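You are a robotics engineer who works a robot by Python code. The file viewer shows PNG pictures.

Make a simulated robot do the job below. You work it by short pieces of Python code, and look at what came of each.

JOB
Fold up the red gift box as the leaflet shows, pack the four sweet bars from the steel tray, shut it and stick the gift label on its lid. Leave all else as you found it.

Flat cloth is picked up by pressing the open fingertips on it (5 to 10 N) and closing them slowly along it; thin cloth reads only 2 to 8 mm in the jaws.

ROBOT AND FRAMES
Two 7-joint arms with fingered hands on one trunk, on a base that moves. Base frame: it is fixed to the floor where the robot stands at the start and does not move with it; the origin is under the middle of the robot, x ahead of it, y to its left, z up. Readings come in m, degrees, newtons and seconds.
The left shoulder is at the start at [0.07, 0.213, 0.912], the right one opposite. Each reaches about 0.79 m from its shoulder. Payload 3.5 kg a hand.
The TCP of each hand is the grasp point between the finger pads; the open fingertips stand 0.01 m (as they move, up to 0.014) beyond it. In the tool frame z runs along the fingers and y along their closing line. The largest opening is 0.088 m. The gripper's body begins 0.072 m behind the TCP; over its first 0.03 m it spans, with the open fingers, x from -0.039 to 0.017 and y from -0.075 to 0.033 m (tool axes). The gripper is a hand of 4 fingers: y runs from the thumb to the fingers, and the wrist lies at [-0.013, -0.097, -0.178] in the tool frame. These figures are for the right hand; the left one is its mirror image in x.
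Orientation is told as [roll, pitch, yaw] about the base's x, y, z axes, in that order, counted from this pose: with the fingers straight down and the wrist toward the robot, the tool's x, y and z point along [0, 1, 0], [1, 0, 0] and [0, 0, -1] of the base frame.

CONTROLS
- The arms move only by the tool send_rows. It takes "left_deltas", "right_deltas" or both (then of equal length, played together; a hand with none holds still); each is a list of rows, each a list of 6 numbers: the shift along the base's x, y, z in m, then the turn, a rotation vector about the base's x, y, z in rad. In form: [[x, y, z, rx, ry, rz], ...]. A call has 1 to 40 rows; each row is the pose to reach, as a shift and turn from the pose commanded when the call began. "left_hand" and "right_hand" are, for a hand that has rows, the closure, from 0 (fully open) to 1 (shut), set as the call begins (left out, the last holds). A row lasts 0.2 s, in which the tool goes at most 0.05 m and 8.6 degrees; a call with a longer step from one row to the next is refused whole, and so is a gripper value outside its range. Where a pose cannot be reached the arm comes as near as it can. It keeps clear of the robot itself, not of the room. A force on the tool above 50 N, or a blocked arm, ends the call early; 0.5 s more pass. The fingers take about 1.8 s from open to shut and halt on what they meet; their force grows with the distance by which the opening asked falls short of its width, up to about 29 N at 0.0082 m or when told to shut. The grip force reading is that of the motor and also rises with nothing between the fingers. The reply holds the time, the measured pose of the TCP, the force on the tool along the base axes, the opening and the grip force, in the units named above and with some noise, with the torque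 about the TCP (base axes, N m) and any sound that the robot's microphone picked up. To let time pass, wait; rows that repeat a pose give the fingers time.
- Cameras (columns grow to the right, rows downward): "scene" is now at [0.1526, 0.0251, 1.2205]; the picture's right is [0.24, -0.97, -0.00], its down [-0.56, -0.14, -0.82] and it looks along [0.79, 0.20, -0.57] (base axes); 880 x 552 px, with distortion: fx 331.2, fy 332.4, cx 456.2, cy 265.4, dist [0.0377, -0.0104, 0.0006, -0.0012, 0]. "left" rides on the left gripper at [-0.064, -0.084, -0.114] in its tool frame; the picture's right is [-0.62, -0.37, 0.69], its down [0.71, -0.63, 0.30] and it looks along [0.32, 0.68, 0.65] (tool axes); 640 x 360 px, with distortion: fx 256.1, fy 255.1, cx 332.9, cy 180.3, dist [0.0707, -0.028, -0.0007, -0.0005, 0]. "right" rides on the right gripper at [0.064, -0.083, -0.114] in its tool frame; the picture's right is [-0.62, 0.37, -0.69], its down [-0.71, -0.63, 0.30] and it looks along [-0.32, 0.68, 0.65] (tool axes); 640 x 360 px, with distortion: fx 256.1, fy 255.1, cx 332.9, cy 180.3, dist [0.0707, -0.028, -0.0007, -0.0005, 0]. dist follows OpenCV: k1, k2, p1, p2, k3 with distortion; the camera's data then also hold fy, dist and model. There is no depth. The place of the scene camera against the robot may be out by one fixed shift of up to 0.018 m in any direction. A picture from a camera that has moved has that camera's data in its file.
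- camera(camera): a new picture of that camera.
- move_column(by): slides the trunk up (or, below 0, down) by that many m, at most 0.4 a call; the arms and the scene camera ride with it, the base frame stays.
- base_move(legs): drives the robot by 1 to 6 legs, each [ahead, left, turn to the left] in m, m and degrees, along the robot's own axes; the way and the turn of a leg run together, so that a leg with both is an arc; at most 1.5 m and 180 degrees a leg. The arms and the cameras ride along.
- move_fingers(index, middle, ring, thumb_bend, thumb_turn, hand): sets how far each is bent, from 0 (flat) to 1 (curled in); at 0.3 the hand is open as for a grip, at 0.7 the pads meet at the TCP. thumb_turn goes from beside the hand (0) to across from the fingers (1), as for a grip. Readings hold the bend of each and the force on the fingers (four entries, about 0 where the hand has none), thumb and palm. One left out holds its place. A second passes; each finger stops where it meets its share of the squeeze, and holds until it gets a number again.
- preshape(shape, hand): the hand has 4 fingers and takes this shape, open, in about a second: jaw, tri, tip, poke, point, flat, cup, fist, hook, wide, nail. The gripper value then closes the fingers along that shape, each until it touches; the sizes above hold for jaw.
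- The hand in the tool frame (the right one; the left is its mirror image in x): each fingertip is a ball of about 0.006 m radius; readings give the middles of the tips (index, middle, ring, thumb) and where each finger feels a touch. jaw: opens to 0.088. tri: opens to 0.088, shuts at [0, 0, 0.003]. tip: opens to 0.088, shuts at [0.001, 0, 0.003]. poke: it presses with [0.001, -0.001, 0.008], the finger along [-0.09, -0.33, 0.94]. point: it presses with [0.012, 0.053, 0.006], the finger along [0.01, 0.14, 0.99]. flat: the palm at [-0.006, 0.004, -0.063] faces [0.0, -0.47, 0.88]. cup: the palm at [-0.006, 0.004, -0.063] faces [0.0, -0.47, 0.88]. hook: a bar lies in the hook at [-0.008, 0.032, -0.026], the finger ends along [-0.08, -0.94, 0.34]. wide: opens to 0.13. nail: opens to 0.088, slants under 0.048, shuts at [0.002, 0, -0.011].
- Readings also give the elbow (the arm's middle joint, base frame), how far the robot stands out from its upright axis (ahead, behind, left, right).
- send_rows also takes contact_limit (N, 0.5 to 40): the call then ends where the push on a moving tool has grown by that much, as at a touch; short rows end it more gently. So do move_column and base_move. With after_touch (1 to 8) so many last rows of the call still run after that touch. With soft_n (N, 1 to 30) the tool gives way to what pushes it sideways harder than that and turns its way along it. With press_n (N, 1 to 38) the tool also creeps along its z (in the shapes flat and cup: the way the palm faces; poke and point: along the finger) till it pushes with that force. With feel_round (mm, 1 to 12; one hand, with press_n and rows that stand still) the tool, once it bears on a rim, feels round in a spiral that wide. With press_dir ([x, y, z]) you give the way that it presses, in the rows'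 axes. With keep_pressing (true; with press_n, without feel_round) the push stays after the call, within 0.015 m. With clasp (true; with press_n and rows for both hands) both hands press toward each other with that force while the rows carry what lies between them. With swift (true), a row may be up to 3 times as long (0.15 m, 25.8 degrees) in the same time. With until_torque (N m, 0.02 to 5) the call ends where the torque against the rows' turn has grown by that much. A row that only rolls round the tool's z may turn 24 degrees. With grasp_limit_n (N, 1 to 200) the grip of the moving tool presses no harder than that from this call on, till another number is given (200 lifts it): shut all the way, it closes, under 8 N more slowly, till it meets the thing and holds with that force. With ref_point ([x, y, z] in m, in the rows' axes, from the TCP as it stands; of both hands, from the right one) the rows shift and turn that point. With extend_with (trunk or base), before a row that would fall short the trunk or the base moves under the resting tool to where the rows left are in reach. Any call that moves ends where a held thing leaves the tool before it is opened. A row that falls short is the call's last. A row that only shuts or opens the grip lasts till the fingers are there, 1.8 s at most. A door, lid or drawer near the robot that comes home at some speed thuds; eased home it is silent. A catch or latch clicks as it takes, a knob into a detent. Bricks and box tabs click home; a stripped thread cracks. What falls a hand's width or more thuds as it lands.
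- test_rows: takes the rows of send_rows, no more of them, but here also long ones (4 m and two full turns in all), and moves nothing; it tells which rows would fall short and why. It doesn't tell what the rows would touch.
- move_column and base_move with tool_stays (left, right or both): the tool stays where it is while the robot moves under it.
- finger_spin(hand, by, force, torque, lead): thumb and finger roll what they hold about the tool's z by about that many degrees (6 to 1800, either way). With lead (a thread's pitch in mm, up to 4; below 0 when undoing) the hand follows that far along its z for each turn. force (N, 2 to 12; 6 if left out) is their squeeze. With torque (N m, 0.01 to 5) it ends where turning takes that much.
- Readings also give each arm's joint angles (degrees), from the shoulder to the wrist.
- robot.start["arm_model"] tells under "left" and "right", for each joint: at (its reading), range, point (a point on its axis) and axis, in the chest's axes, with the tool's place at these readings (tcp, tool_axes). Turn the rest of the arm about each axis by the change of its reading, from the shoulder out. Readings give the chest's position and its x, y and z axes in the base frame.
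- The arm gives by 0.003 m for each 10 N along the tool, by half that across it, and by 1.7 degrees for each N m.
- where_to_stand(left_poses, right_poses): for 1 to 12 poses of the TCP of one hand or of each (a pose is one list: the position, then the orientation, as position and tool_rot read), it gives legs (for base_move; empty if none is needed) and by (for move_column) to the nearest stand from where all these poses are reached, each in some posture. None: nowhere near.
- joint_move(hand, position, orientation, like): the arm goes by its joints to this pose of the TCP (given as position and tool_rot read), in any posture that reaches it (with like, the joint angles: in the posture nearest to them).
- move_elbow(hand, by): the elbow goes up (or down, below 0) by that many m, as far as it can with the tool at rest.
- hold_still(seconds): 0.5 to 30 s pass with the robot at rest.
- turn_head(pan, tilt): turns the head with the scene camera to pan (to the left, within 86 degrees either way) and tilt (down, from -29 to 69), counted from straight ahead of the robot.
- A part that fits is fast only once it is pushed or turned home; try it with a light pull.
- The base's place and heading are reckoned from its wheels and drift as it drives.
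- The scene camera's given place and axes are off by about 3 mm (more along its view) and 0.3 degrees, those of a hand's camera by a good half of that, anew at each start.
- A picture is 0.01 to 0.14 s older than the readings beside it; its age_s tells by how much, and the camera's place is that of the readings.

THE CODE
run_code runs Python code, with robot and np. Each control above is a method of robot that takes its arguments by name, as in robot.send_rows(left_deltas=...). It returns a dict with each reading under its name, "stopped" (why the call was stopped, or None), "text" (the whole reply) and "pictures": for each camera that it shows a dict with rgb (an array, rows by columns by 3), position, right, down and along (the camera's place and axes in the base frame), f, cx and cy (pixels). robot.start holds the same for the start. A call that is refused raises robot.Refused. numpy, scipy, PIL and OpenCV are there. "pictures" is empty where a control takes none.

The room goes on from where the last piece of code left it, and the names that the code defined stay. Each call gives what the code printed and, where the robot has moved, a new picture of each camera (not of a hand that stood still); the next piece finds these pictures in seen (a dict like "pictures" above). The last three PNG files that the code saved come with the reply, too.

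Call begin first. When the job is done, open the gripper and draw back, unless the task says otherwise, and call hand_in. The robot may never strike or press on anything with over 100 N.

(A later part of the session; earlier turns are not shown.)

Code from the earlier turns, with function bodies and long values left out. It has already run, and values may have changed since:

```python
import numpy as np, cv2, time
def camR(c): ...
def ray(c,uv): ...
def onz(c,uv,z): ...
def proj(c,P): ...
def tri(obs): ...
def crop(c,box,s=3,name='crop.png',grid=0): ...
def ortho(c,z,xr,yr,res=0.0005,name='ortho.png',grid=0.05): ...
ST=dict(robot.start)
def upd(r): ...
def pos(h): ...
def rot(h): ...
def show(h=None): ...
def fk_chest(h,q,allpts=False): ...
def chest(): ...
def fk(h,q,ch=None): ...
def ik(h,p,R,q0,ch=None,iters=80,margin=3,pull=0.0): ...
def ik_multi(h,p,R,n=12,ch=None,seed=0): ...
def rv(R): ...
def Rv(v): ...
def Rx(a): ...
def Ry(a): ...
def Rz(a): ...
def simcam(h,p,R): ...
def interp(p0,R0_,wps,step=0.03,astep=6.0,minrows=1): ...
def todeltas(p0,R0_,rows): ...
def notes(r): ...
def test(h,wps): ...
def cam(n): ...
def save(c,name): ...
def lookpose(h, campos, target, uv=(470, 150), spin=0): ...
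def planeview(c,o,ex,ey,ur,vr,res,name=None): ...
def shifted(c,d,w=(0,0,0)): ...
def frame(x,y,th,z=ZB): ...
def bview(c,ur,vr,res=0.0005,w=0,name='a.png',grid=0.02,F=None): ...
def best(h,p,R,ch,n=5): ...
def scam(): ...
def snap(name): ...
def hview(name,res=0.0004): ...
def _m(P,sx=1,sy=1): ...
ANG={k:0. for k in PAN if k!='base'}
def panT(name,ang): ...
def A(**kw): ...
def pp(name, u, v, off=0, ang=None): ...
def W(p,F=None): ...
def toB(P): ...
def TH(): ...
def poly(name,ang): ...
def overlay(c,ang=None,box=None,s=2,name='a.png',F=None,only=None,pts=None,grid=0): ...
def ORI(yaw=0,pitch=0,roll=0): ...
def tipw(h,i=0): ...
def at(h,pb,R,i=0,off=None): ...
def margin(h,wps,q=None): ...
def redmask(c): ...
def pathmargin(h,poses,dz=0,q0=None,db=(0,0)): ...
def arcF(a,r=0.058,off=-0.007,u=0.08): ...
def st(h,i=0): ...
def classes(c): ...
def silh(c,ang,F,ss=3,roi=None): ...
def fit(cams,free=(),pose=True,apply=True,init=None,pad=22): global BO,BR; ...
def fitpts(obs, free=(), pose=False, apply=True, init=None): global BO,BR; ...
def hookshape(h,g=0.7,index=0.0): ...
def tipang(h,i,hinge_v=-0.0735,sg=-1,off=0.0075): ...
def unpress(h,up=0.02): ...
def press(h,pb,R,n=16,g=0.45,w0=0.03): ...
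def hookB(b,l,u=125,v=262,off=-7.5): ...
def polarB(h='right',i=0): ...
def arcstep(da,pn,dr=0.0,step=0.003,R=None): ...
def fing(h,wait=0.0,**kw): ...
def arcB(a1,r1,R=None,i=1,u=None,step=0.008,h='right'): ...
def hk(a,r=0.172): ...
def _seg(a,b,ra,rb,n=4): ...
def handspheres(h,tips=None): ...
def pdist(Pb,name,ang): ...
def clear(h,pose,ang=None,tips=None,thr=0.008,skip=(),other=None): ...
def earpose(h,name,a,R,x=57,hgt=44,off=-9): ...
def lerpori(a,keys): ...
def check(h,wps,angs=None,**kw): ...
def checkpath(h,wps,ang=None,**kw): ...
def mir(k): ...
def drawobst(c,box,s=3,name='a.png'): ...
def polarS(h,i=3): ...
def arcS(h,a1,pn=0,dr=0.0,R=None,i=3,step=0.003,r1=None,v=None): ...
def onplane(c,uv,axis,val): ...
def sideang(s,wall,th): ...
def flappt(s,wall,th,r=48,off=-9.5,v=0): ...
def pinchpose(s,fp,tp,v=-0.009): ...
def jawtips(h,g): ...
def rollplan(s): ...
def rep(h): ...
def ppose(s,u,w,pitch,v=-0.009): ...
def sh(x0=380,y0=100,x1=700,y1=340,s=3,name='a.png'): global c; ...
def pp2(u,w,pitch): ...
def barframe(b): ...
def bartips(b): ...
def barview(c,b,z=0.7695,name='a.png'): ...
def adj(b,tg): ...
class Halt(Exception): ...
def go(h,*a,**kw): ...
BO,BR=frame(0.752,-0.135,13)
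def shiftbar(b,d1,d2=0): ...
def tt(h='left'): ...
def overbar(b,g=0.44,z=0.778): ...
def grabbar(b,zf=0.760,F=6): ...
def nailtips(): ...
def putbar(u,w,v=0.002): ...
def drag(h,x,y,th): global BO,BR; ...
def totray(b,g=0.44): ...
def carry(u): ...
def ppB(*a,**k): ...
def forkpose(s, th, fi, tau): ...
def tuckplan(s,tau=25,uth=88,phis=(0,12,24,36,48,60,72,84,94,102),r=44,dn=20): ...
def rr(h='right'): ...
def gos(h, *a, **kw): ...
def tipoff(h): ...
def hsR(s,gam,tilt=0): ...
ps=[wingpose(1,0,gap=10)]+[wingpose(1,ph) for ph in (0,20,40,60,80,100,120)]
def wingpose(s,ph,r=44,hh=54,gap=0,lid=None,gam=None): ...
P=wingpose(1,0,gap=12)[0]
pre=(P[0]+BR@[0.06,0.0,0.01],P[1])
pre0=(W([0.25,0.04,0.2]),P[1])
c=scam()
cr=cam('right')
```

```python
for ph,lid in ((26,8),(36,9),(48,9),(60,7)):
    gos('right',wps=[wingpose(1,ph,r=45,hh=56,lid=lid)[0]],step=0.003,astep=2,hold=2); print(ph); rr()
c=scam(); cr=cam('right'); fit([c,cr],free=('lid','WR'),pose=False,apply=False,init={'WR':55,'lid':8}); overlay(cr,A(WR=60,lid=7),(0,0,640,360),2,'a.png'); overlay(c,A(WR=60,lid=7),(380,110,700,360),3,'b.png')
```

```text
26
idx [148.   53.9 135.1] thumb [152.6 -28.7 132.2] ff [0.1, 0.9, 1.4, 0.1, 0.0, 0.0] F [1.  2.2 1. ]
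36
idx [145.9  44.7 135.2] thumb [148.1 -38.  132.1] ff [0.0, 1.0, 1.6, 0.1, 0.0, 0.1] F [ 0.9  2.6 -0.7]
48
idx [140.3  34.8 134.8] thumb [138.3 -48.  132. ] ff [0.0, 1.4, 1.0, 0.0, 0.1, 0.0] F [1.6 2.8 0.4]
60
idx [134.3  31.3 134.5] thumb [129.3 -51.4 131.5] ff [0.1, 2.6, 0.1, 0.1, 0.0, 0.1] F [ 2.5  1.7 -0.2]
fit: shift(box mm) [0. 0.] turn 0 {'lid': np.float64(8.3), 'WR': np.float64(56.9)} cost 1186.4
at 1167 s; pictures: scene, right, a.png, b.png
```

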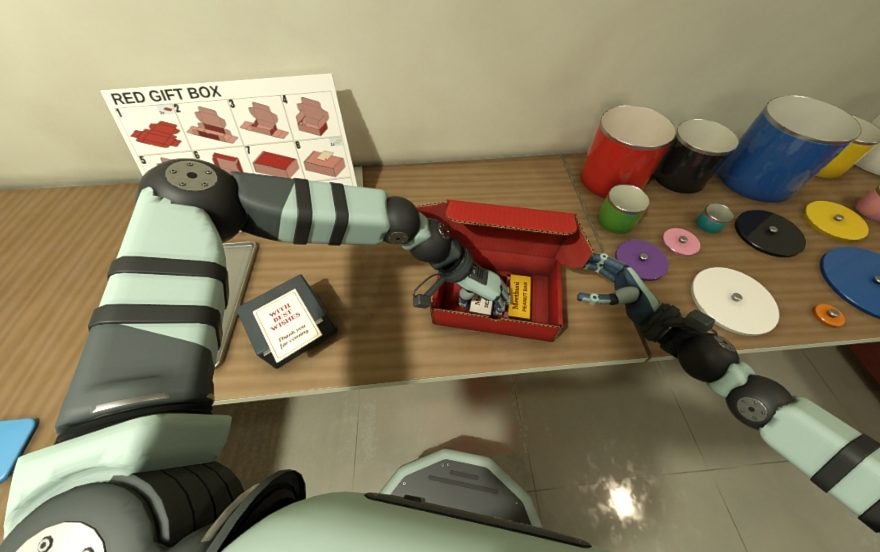

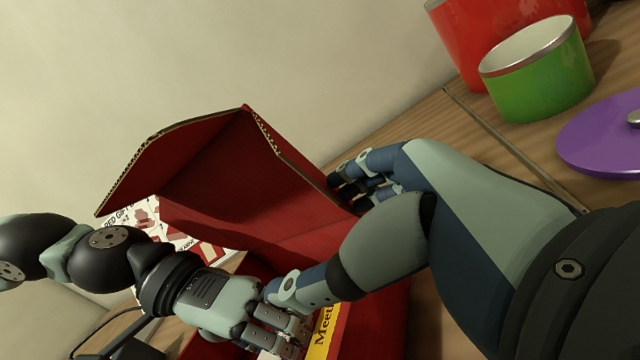

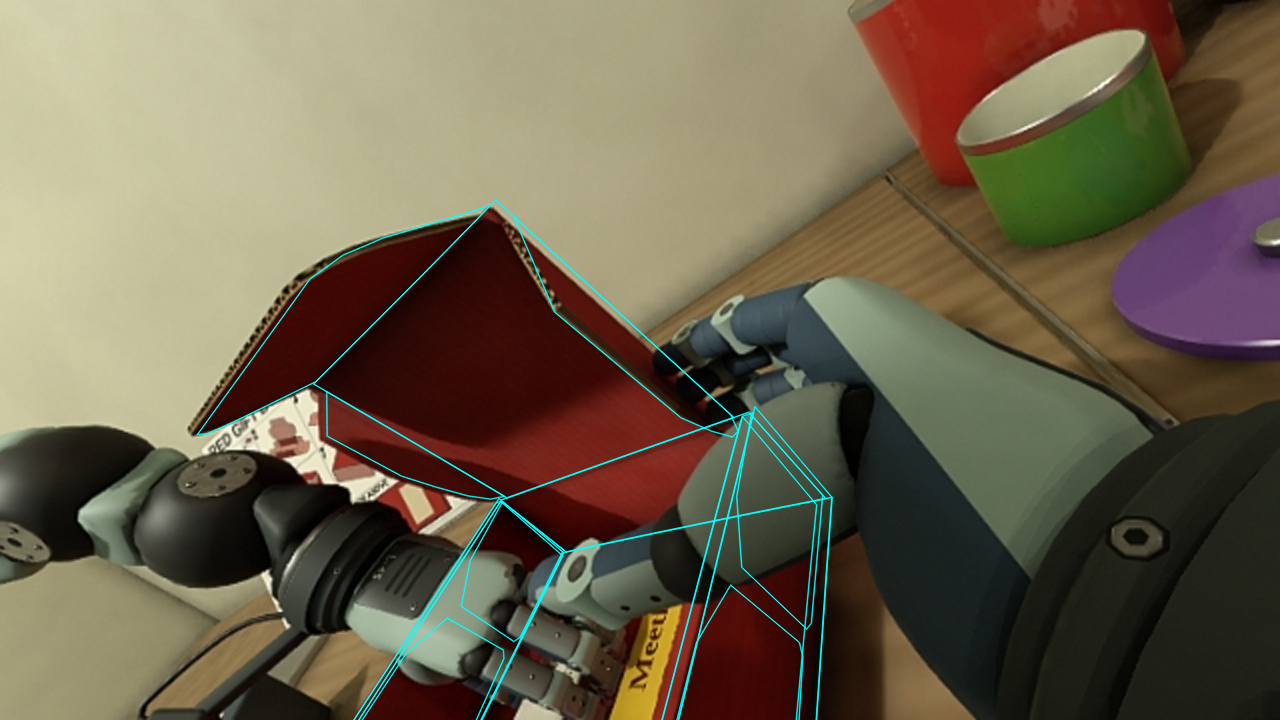

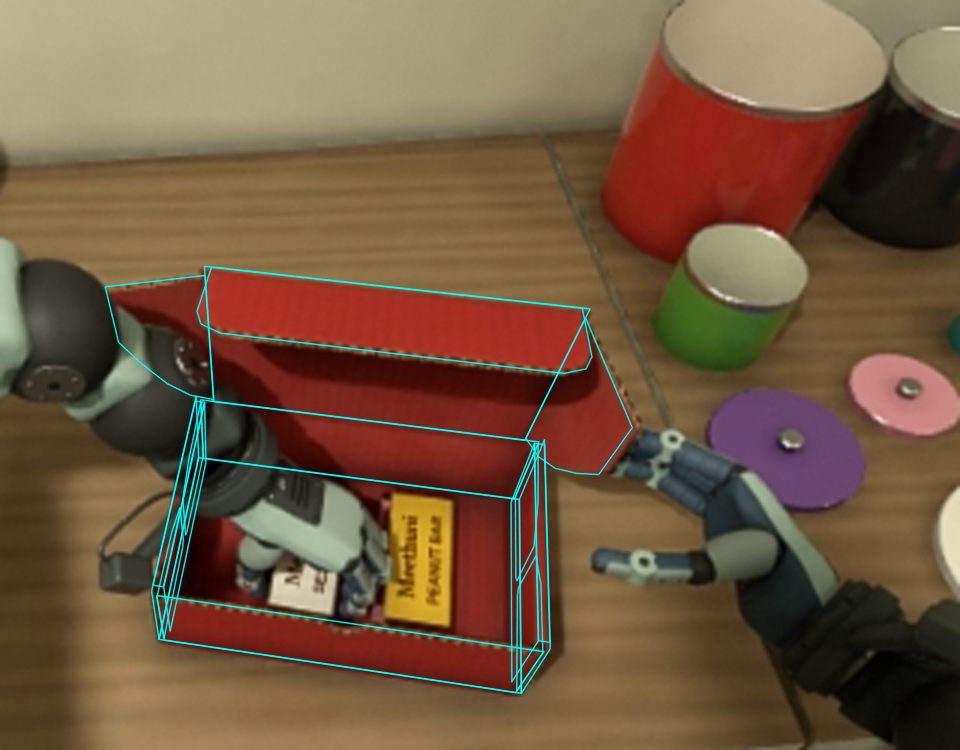

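```python
for ph,lid in ((72,5),(84,2),(96,-1),(105,-3),(112,-4)):
    gos('right',wps=[wingpose(1,ph,r=45,hh=58,lid=lid)[0]],step=0.003,astep=2,hold=2); print(ph); rr()
c=scam(); cr=cam('right'); fit([c,cr],free=('lid','WR'),pose=False,apply=False,init={'WR':108,'lid':-3}); overlay(cr,A(WR=110,lid=-4),(0,0,640,360),2,'a.png')
gos('right',wps=[wingpose(1,ph,r=45,hh=58,lid=-3)[0] for ph in (100,88,76,66)],step=0.004,astep=3)
gos('right',pos('right')+BR@[0.05,0,0.0],step=0.01)
c=scam(); cr=cam('right'); fit([c,cr],free=('lid','WR','T'),pose=False,init={'WR':80,'lid':-3}); overlay(cr,ANG,(0,0,640,360),2,'b.png'); overlay(c,ANG,(380,110,700,360),3,'c.png')
```

```text
72
idx [124.4  26.6 137.3] thumb [115.9 -55.7 133.9] ff [0.0, 2.4, 0.0, 0.1, 0.1, 0.1] F [ 2.3  0.7 -0.7]
84
idx [116.9  27.2 138.5] thumb [105.3 -54.7 135.3] ff [0.0, 2.6, 0.0, 0.1, 0.0, 0.0] F [ 2.4  1.  -1.4]
96
idx [106.8  27.5 142.1] thumb [ 91.8 -53.9 139. ] ff [0.0, 1.8, 0.0, 0.0, 0.1, 0.0] F [ 1.3 -0.6 -0.9]
105
idx [100.2  30.8 144.5] thumb [ 82.  -50.  141.7] ff [0.1, 2.2, 0.1, 0.0, 0.0, 0.1] F [ 2.6 -0.9 -0.6]
112
idx [ 94.3  31.  141.7] thumb [ 74.7 -49.4 138.1] ff [0.0, 2.0, 0.0, 0.0, 0.0, 0.1] F [ 2.2 -0.2 -0.4]
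fit: shift(box mm) [0. 0.] turn 0 {'lid': np.float64(-1.1), 'WR': np.float64(109.4)} cost 1455.5
fit: shift(box mm) [0. 0.] turn 0 {'lid': np.float64(0.7), 'WR': np.float64(79.5), 'T': np.float64(66.5)} cost 1014.5
at 1179 s; pictures: scene, right, a.png, b.png, c.png
```

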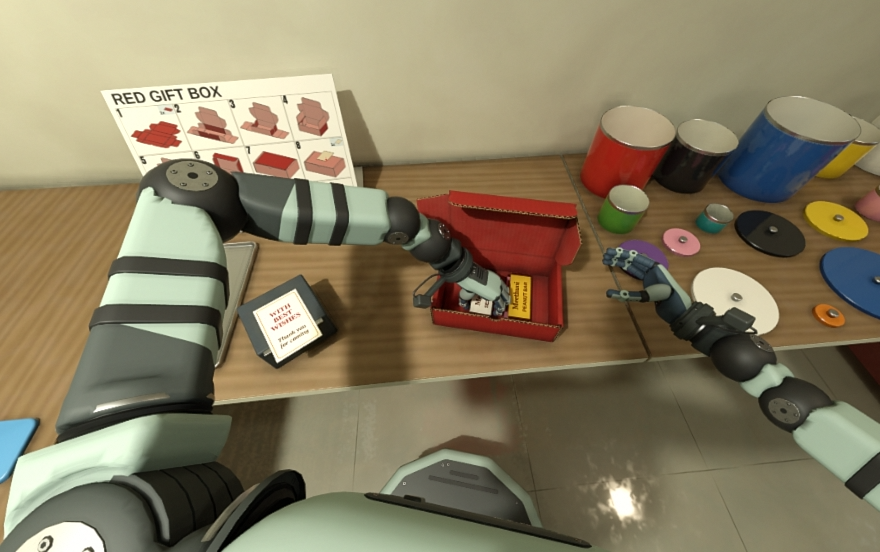

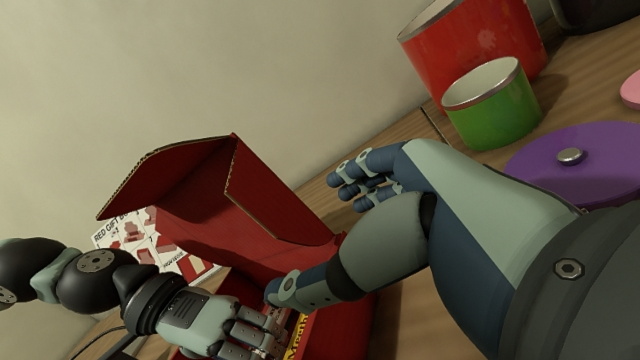

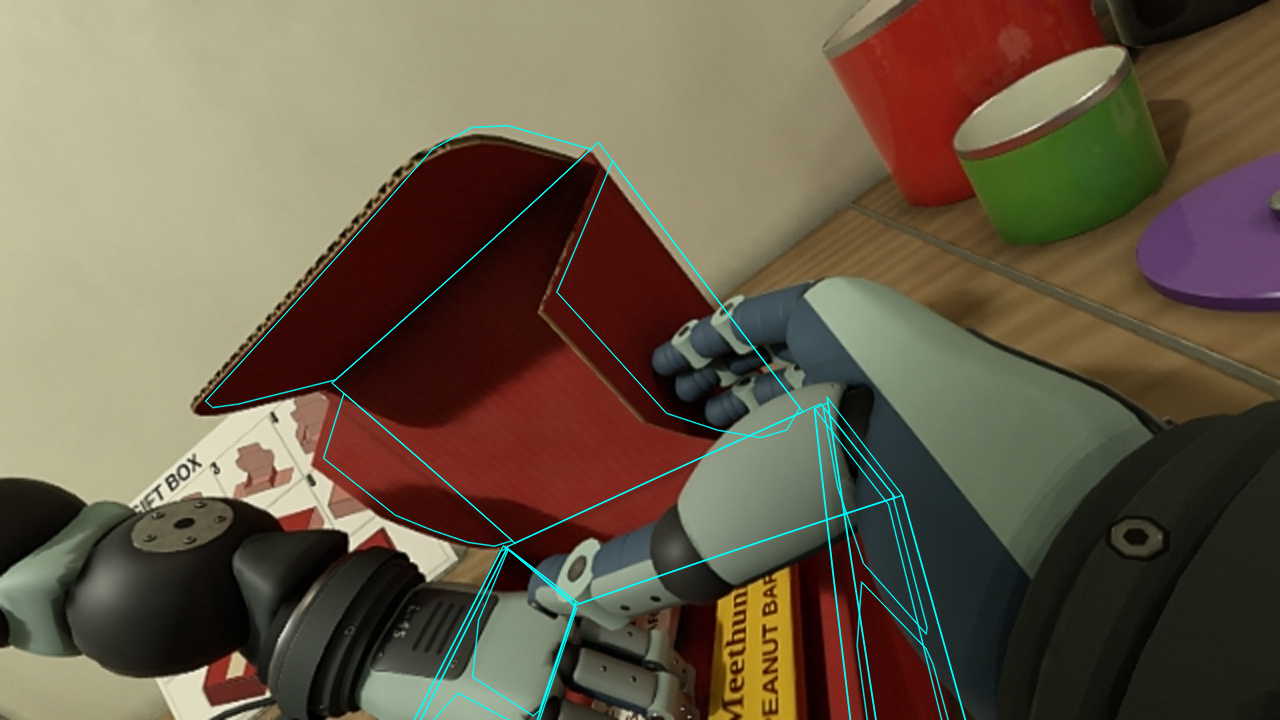

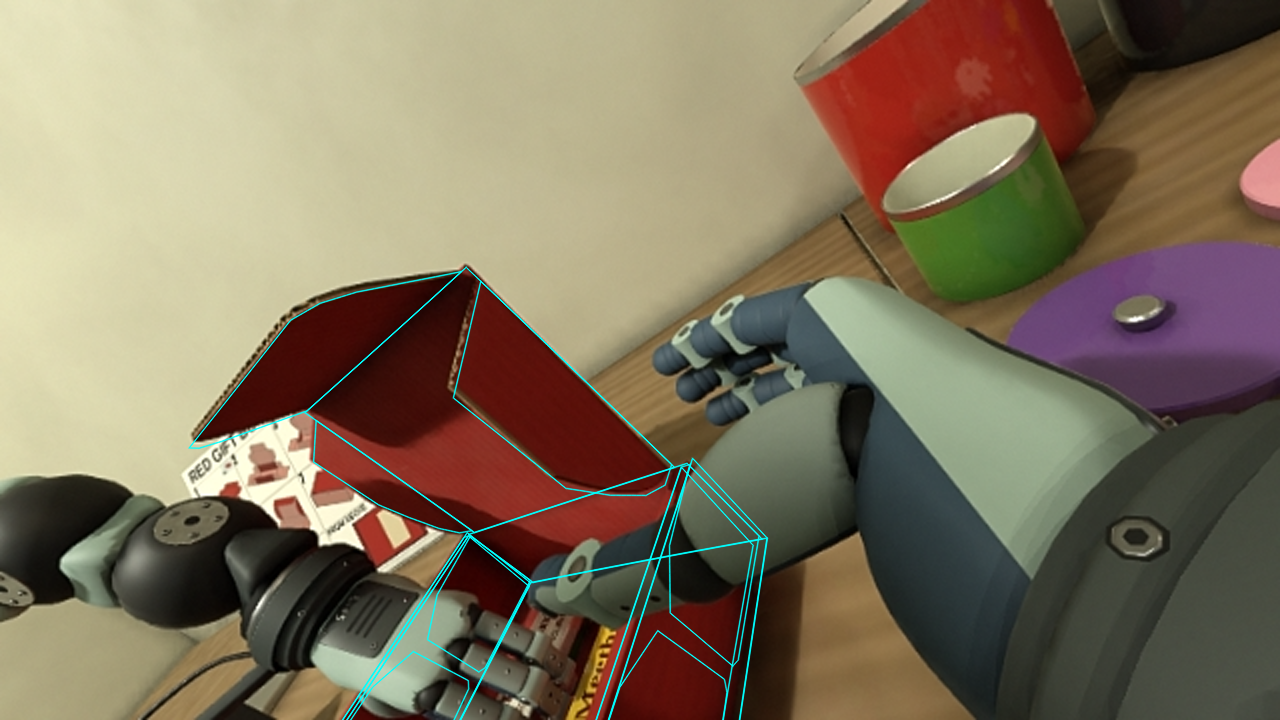

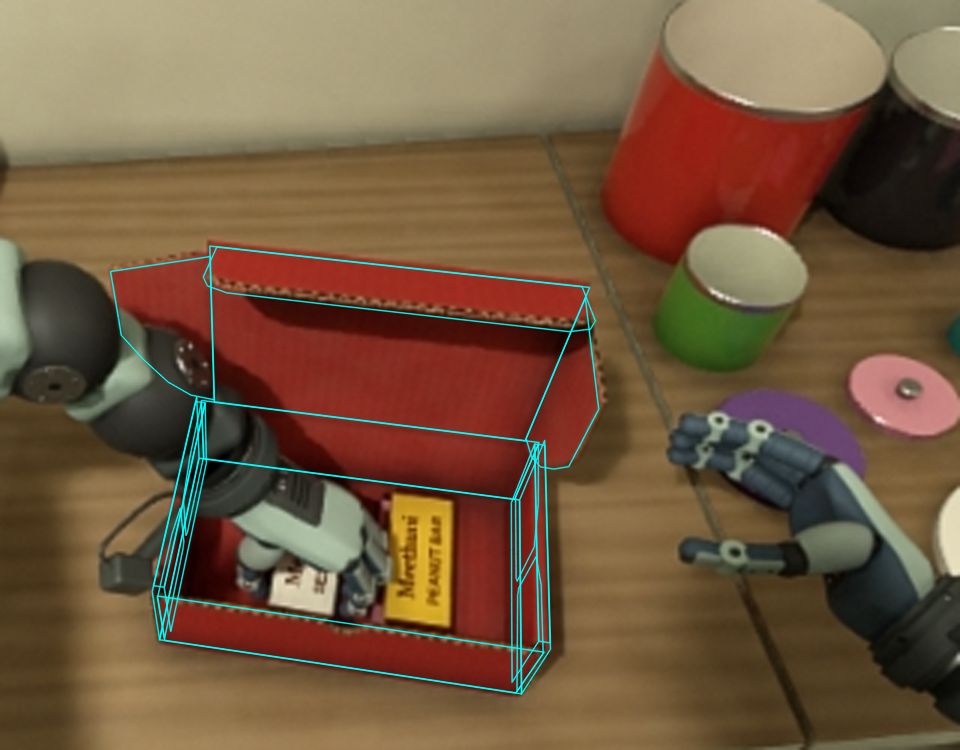

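```python
wl=[(W([-0.0305,-0.038,0.03]),ORI(-90,0)),(W([-0.04,-0.052,0.095]),ORI(-90,0)),(W([-0.20,-0.07,0.14]),ORI(-90,0))]
print(checkpath('left',wl,thr=0.012))
gos('left',wps=wl[:1],step=0.005); go('left',wps=wl[1:],step=0.015,left_hand=0.2)
upd(robot.preshape(shape='tip',hand='right')); go('right',right_hand=0.5,hold=5); print(tt('right'))
c=scam(); fit([c],free=('lid',)); bview(c,(-0.13,0.13),(-0.09,0.09),0.0003,0.018,'b.png')
wr=[(W([0.19,-0.10,0.15]),ORI(45,-20)),(W([0.007,-0.07,0.12]),ORI(0,0)),(W([0.007,-0.015,0.085]),ORI(0,0)),(W([0.007,-0.005,0.012]),ORI(0,0))]
print(checkpath('right',wr,thr=0.012))
```

```text
({'middletip-base': 5.2, 'thumbtip-base': 5.0, 'ringtip-base': 7.9, 'indextip-base': 5.3, 'middletip-table': 8.2, 'thumbtip-table': 8.0, 'ringtip-table': 10.9, 'indextip-table': 8.3}, [42, 38, 35, 32, 30, 29, 29, 29])
[[0.2, 28.0, 2.5], [-6.7, -2.5, -40.1], [-21.7, -6.1, -46.8], [0.3, -27.8, 2.8]]
fit: shift(box mm) [-0.  -1.4] turn 0.35 {'lid': np.float64(-1.2)} cost 399.3
({'thumbtip-base': 2.7, 'indextip-base': 3.5, 'thumbtip-table': 5.7, 'indextip-table': 6.5}, [27, 27, 27, 24, 21, 18, 14, 10, 6, -1, -1, -1, -1, 4, 3, 6, 10, 13, 17])
at 1189 s; pictures: scene, right, left, b.png
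```

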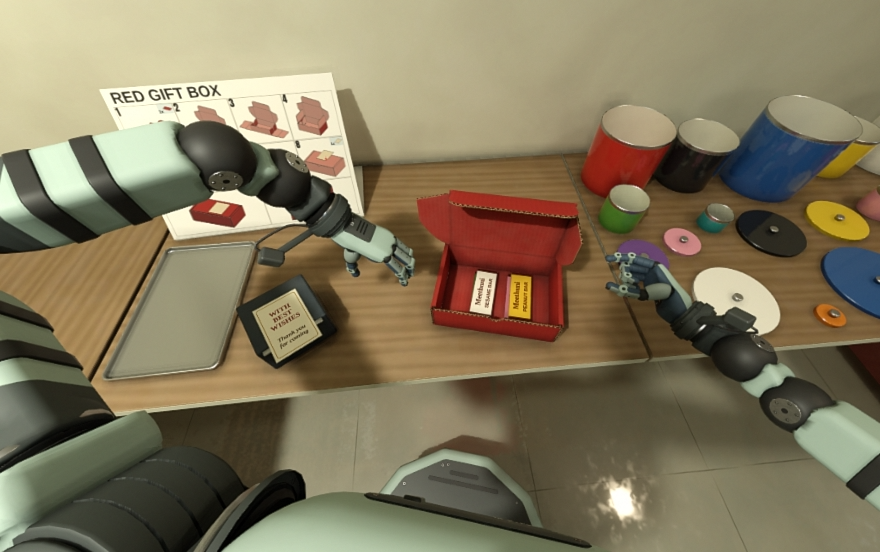

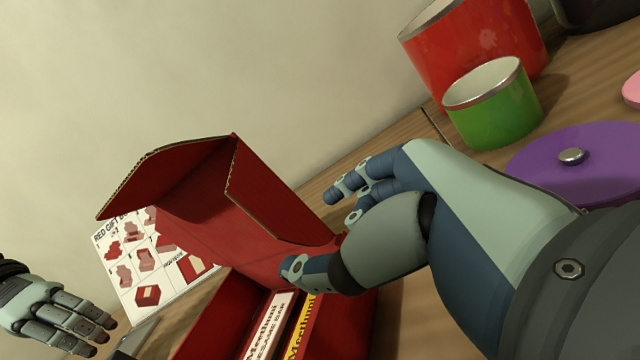

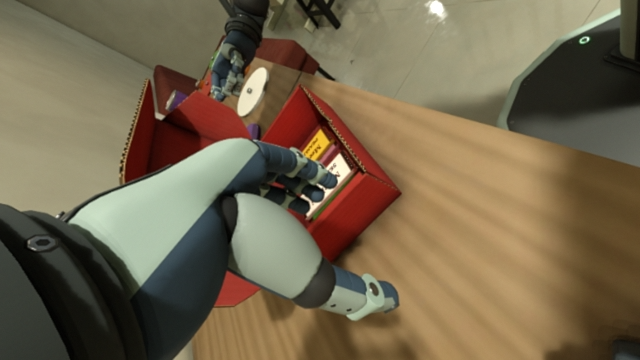

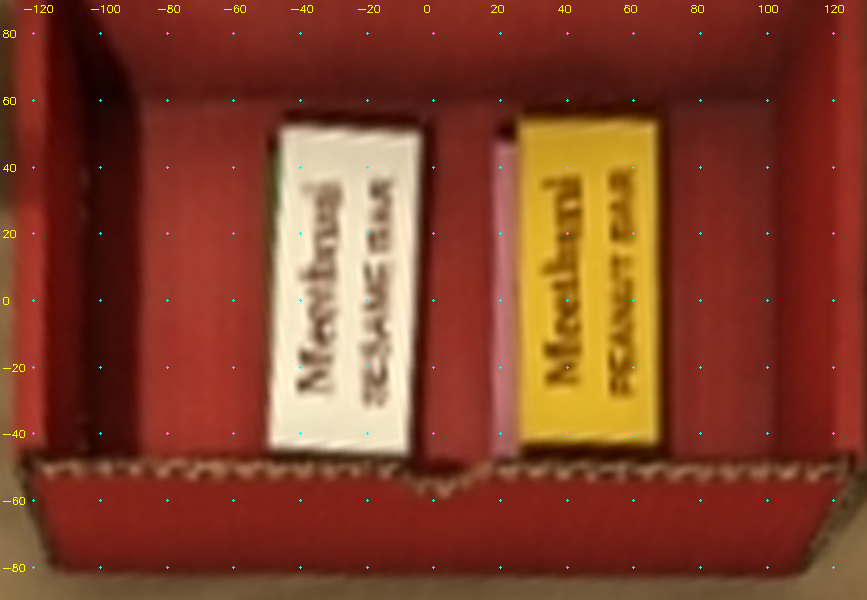

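```python
go('right',right_hand=0.27,hold=5); print(tt('right'))
Rp=ORI(72,0)
wr=[(W([0.19,-0.08,0.15]),ORI(72,-30)),(W([0.10,-0.055,0.105]),Rp),(W([0.046,-0.040,0.095]),Rp),(W([0.046,-0.033,0.03]),Rp),(W([0.046,-0.033,0.011]),Rp)]
print(checkpath('right',wr,thr=0.015)); print(clear('right',wr[-1],A(lid=10),thr=0.02)); test('right',wr)
print([np.round(toB(wr[-1][0]+Rp@(np.array(t)/1000))*1000,1) for t in tt('right')])
```

```text
[[-0.2, 38.0, 4.2], [-6.7, -2.5, -40.1], [-21.7, -6.1, -46.8], [-0.2, -39.3, 3.4]]
({'thumb-IR': 13.8, 'thenar-RR': 12.4, 'thenar-IR': 10.9, 'thumbtip-base': 1.1, 'indextip-base': 0.8, 'thumbtip-table': 4.1, 'indextip-table': 3.8}, [28, 28, 28, 28, 28, 28, 28, 28, 27, 26, 24, 22, 23, 12, 12, 12, 16, 19, 22])
{'index-base': 15.3, 'thumbtip-base': 1.1, 'indextip-base': 0.8, 'thumb-base': 18.5, 'thenar-F': 19.1, 'thenar-FR': 16.9, 'thumb-FR': 19.8, 'thenar-RR': 12.5, 'thumb-RR': 19.3, 'thumbtip-IR': 15.2, 'thenar-IR': 10.9, 'thumb-IR': 13.8, 'flange-WR': 5.8, 'wrist-WR': 9.1, 'index-table': 18.3, 'thumbtip-table': 4.1, 'indextip-table': 3.8}
every row is in reach
right fingertips at the last pose, as now bent (base frame): [[0.687, -0.021, 0.769], [0.689, -0.063, 0.813], [0.703, -0.067, 0.82], [0.679, -0.098, 0.771]]
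[array([  9.9, -21.1,   6.8]), array([ 50.4, -27.4,  51.1]), array([ 58.5, -14.2,  57.8]), array([ 83.4, -45. ,   7.6])]
at 1190 s; pictures: scene, right
```

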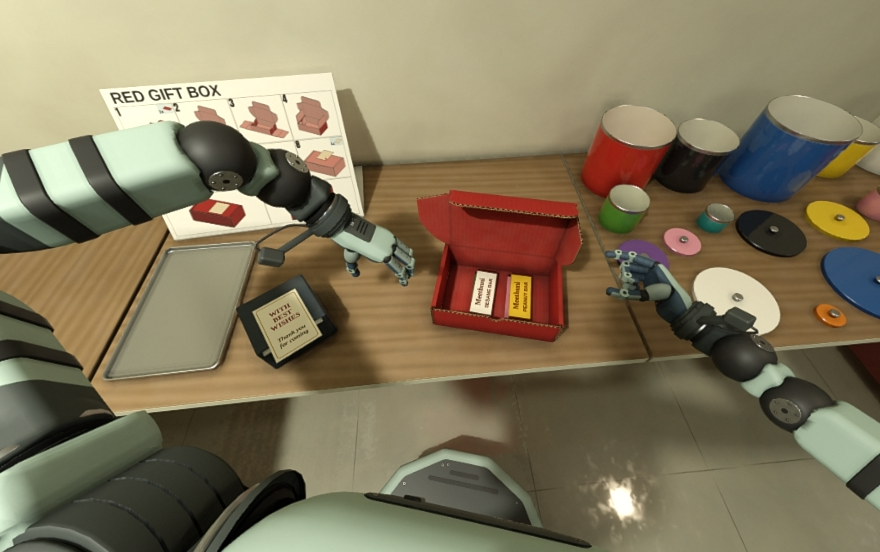

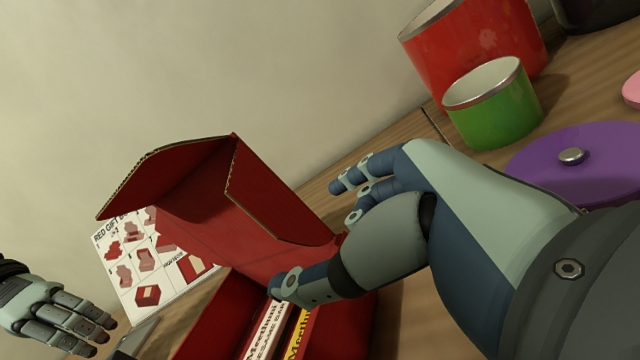

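```python
wr=[(p+BR@[-0.0015,0,0],R) for p,R in wr]
go('right',wps=wr[:3],step=0.02); go('right',wps=wr[3:4],step=0.01); go('right',wps=wr[4:],step=0.003,contact_limit=4,hold=1); rr()
go('right',hold=6,press_n=14,keep_pressing=True); rr()
def wingpose(s,ph,r=44,hh=54,gap=0,lid=None,gam=None,dip=0):
    h='right' if s>0 else 'left'; k='WR' if s>0 else 'WL'
    ang=A(**{k:ph}); 
    if lid is not None: ang['lid']=lid
    R=hsR(s,8-ph*0.2 if gam is None else gam,-2)
    d=np.radians(-s*dip); Rd=np.array([[np.cos(d),0,np.sin(d)],[0,1,0],[-np.sin(d),0,np.cos(d)]]); R=BR@Rd@BR.T@R
    q=ppB(k,s*(104+r),142.5+hh,-8-gap,ang)
    return (W(q)-R@jawtips(h,0.2)[1],R),ang
for dip in (15,25):
    ps=[wingpose(-1,0,gap=12,dip=dip)]+[wingpose(-1,ph,dip=dip,lid=l) for ph,l in ((0,0),(20,8),(40,10),(60,8),(80,4),(100,0),(115,0))]
    print(dip,np.round(toB(ps[1][0][0]+ps[1][0][1]@[0.013,-0.097,-0.178]),3),check('left',[p for p,a in ps],[a for p,a in ps],thr=0.03,skip=('WL',)))
    pre=(ps[0][0][0]+BR@[-0.06,0.0,0.03],ps[0][0][1]); pre0=(W([-0.24,0.0,0.2]),ps[0][0][1])
    print(checkpath('left',[pre0,pre]+[ps[0][0]],thr=0.03),margin('left',[pre0,pre]+[p for p,a in ps])[0])
print(ST['left_joint angles'])
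```

```text
idx [  8.1 -21.8   6.9] thumb [ 81.7 -45.7   7.5] ff [0.0, 0.0, 0.0, 0.0, 0.1, 0.0] F [0.2 0.3 0.4]
idx [ 10.7 -22.5   5.1] thumb [ 76.  -43.7   7. ] ff [6.5, 0.0, 0.0, 0.0, 7.2, 0.1] F [ 0.1 -2.4 14. ]
15 [-0.34  -0.031  0.174] {'ringtip-RL': 29.8}
({'indextip-WL': 10.4, 'middletip-WL': 9.8, 'ringtip-WL': 10.5, 'index-WL': 13.0, 'middle-WL': 17.3, 'ring-WL': 20.8}, [33, 36, 39, 41, 42, 42, 42, 41, 40, 38, 36, 41, 47, 45, 44]) [33, 36, 39, 41, 42, 42, 42, 41, 40, 38, 36, 41, 47, 45, 44, 41, 32, 26, 20, 16, 14, 13]
25 [-0.328 -0.031  0.207] {}
({'indextip-WL': 10.4, 'middletip-WL': 9.8, 'index-WL': 12.8, 'ringtip-WL': 10.5, 'middle-WL': 17.2, 'ring-WL': 20.6}, [32, 35, 37, 38, 39, 39, 39, 38, 37, 36, 34, 39, 44, 42, 41]) [32, 35, 37, 38, 39, 39, 39, 38, 37, 36, 34, 39, 44, 42, 41, 38, 29, 22, 17, 13, 11, 11]
[127.0, 60.1, 56.3, 115.8, 46.4, -34.2, -111.8]
at 1202 s; pictures: scene, right
```

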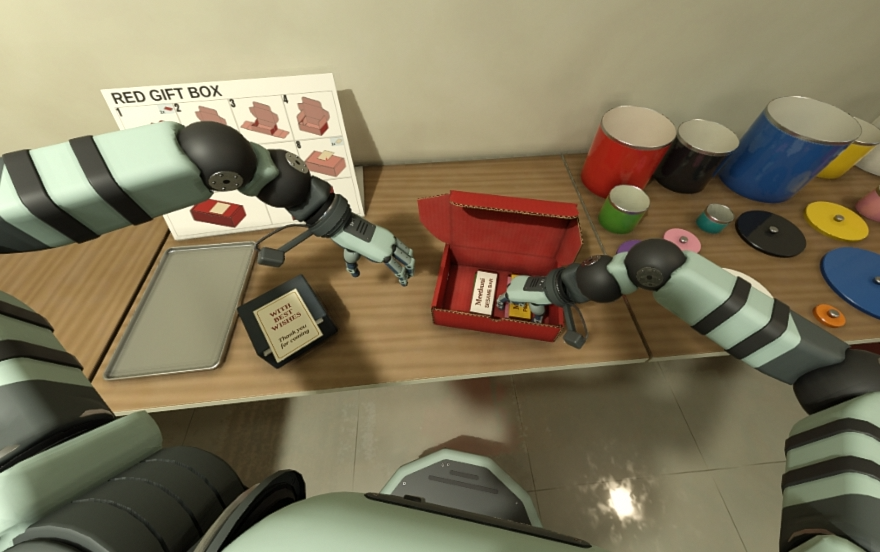

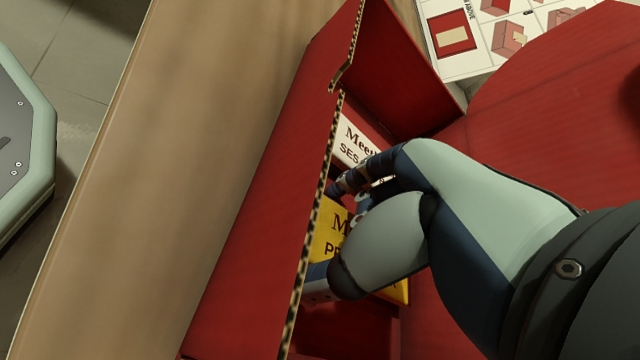

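```python
dip=18
P=wingpose(-1,0,gap=12,dip=dip)[0]; pre=(P[0]+BR@[-0.06,0.0,0.03],P[1]); pre0=(W([-0.24,0.0,0.2]),P[1])
go('left',wps=[pre0]); print(ST['left_elbow'],ST['left_joint angles'])
assert ST['left_elbow'][2]>0.95
go('left',wps=[pre]); go('left',wps=[P],step=0.01); rr('left'); print(ST['left_elbow'])
for ph,lid in ((0,0),(8,4),(16,8),(26,10),(36,10),(48,10),(60,8)):
    gos('left',wps=[wingpose(-1,ph,r=44,hh=50,lid=lid,dip=dip)[0]],step=0.003,astep=2,hold=2); print(ph); rr('left')
print(ST['left_elbow']); rr()
c=scam(); cl=cam('left'); fit([c,cl],free=('lid','WL'),pose=False,apply=False,init={'WL':55,'lid':8}); overlay(cl,A(WL=60,lid=8),(0,0,640,360),2,'a.png'); overlay(c,A(WL=60,lid=8),(380,110,700,360),3,'b.png')
```

```text
[0.263, 0.4353, 1.0794] [104.1, 84.2, 66.2, 109.7, 11.0, -31.1, -20.0]
idx [-145.3   92.1  134.9] thumb [-157.5   10.   137.6] ff [0.1, 0.0, 0.1, 0.0, 0.0, 0.0] F [-0.   0.4  1. ]
[0.3617, 0.4172, 1.0643]
0
idx [-142.7   80.6  132.7] thumb [-154.7   -1.5  134.8] ff [0.0, 0.1, 0.0, 0.1, 0.1, 0.0] F [ 0.3  0.6 -0.5]
8
idx [-145.8   71.1  131.1] thumb [-156.5  -11.2  133.3] ff [0.2, 0.8, 0.1, 0.0, 0.0, 0.0] F [0.5 1.  0. ]
16
idx [-144.    61.9  129.2] thumb [-152.4  -21.   130.8] ff [0.4, 2.0, 0.0, 0.0, 0.0, 0.1] F [-1.3  1.6  0. ]
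26
idx [-141.7   52.4  127.6] thumb [-147.9  -30.7  129. ] ff [0.6, 2.4, 0.0, 0.0, 0.1, 0.0] F [-0.3  3.8 -0.7]
36
idx [-140.7   43.9  127.8] thumb [-142.8  -39.2  126.2] ff [0.9, 2.4, 0.0, 0.1, 0.1, 0.0] F [-1.1  2.4  0.2]
48
idx [-134.8   38.4  127.1] thumb [-134.5  -45.7  125.2] ff [1.9, 1.4, 0.0, 0.0, 0.0, 0.0] F [-2.7  2.2  0. ]
60
idx [-129.    33.6  126.8] thumb [-124.8  -51.4  124.2] ff [3.3, 0.0, 0.0, 0.0, 0.1, 0.0] F [-3.   2.   0.3]
[0.3225, 0.4272, 1.0511]
idx [  8.7 -23.2   5.2] thumb [ 76.2 -44.1   5.4] ff [6.9, 0.1, 0.1, 0.1, 7.3, 0.0] F [ 0.7  0.4 15.3]
fit: shift(box mm) [0. 0.] turn 0 {'lid': np.float64(12.2), 'WL': np.float64(58.3)} cost 1607.4
at 1221 s; pictures: scene, right, left, a.png, b.png
```

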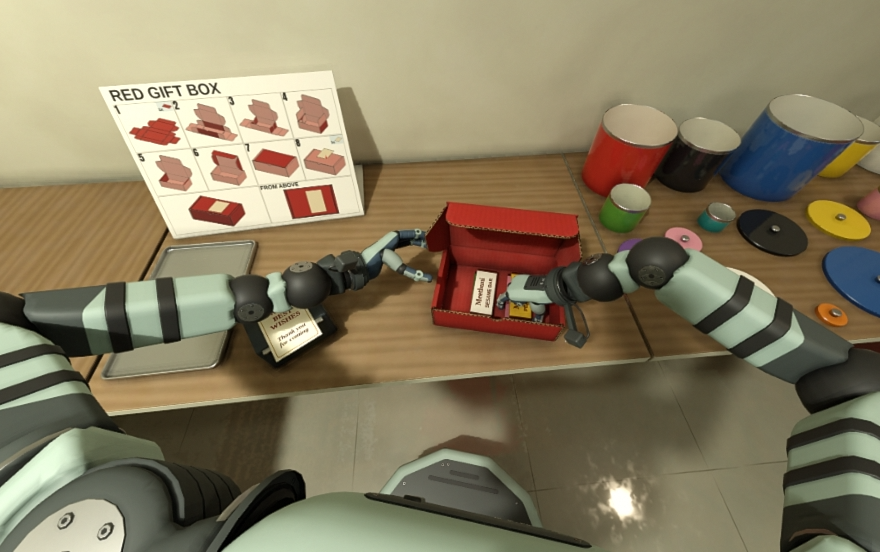

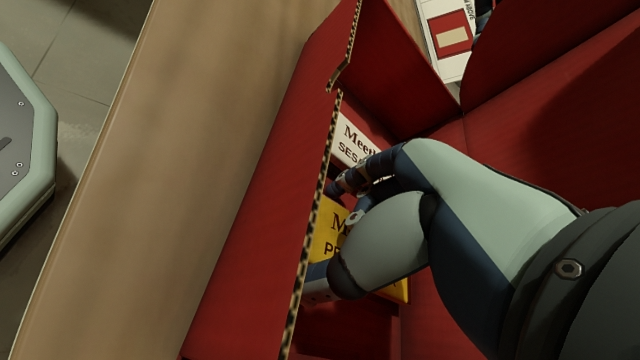

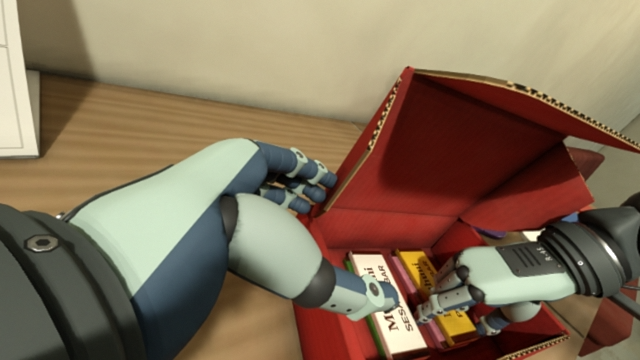

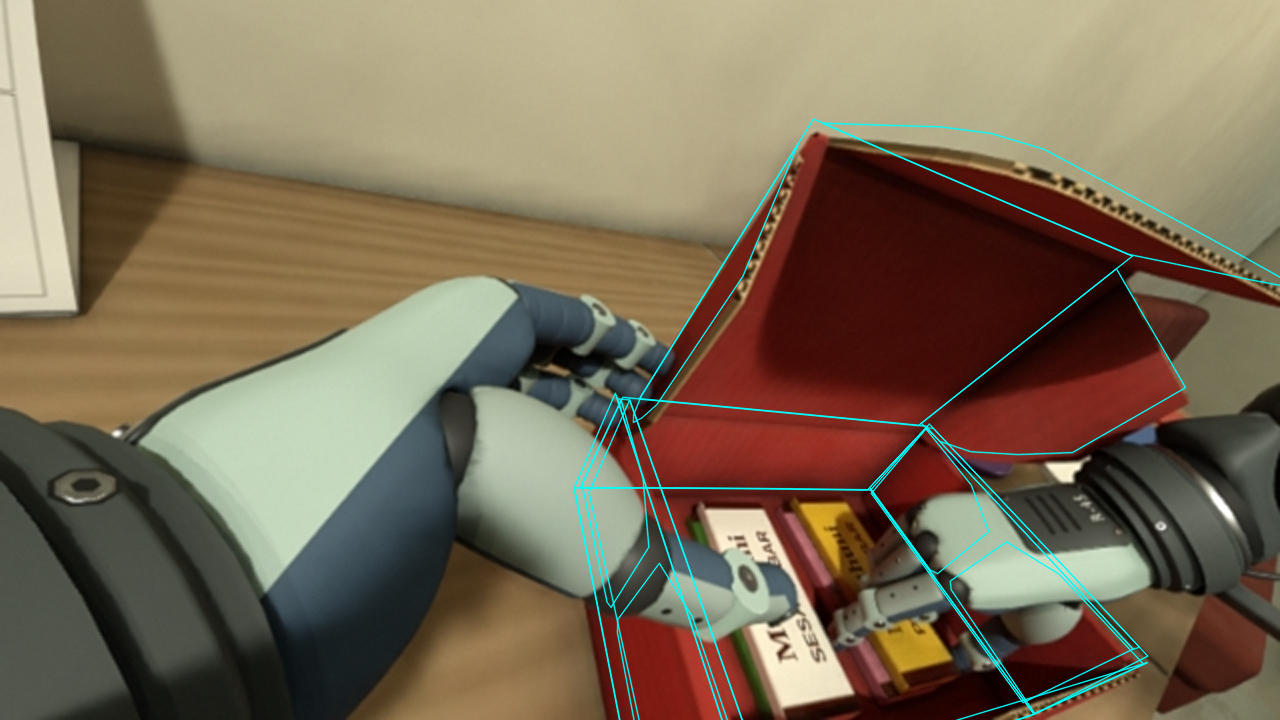

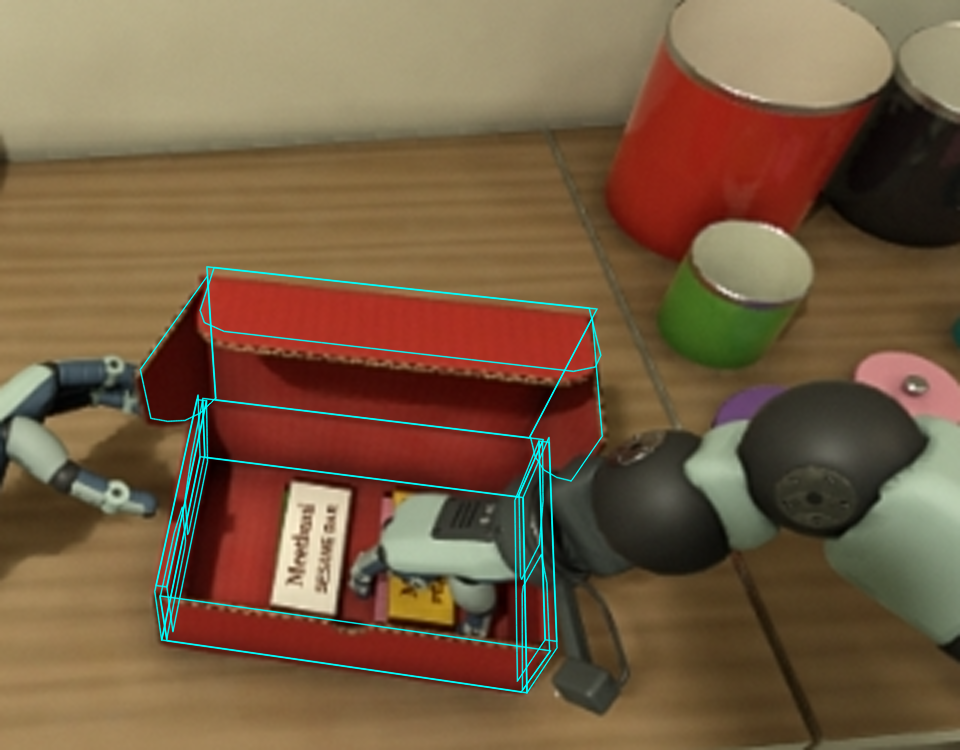

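```python
for ph,lid in ((72,8),(84,6),(96,4),(105,2),(112,1)):
    gos('left',wps=[wingpose(-1,ph,r=45,hh=52,lid=lid,dip=dip)[0]],step=0.003,astep=2,hold=2); print(ph); rr('left')
c=scam(); cl=cam('left'); fit([c,cl],free=('lid','WL'),pose=False,apply=False,init={'WL':108,'lid':3}); overlay(cl,A(WL=110,lid=3),(0,0,640,360),2,'a.png')
gos('left',wps=[wingpose(-1,ph,r=45,hh=52,lid=2,dip=dip)[0] for ph in (100,88,76,66)],step=0.004,astep=3)
gos('left',pos('left')+BR@[-0.04,0,0.01],step=0.01)
c=scam(); cl=cam('left'); fit([c,cl],free=('lid','WL','WR','T'),pose=False,init={'WL':80,'lid':3}); overlay(cl,ANG,(0,0,640,360),2,'b.png'); overlay(c,ANG,(380,110,700,360),3,'c.png')
```

```text
72
idx [-120.9   25.3  125.3] thumb [-113.6  -57.8  122. ] ff [3.1, 0.0, 0.1, 0.1, 0.1, 0.1] F [-2.6  1.8 -0.4]
84
idx [-113.1   22.5  131.8] thumb [-102.6  -58.9  125.6] ff [2.3, 0.1, 0.0, 0.0, 0.0, 0.1] F [-3.   0.4  1.2]
96
idx [-102.7   23.6  131.3] thumb [-88.9 -59.2 123.9] ff [2.5, 0.0, 0.1, 0.0, 0.0, 0.1] F [-2.8 -0.1  0.4]
105
idx [-94.1  27.2 131.2] thumb [-78.9 -55.  124.2] ff [2.5, 0.1, 0.0, 0.1, 0.0, 0.1] F [-3.2 -0.   0.1]
112
idx [-90.   26.8 133.6] thumb [-71.7 -54.  125.8] ff [2.2, 0.0, 0.0, 0.0, 0.0, 0.0] F [-2.8 -0.3 -1.3]
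fit: shift(box mm) [0. 0.] turn 0 {'lid': np.float64(0.9), 'WL': np.float64(108.0)} cost 1361.1
fit: shift(box mm) [0. 0.] turn 0 {'lid': np.float64(-0.1), 'WL': np.float64(85.2), 'WR': np.float64(79.0), 'T': np.float64(68.0)} cost 1402.1
at 1233 s; pictures: scene, left, a.png, b.png, c.png
```

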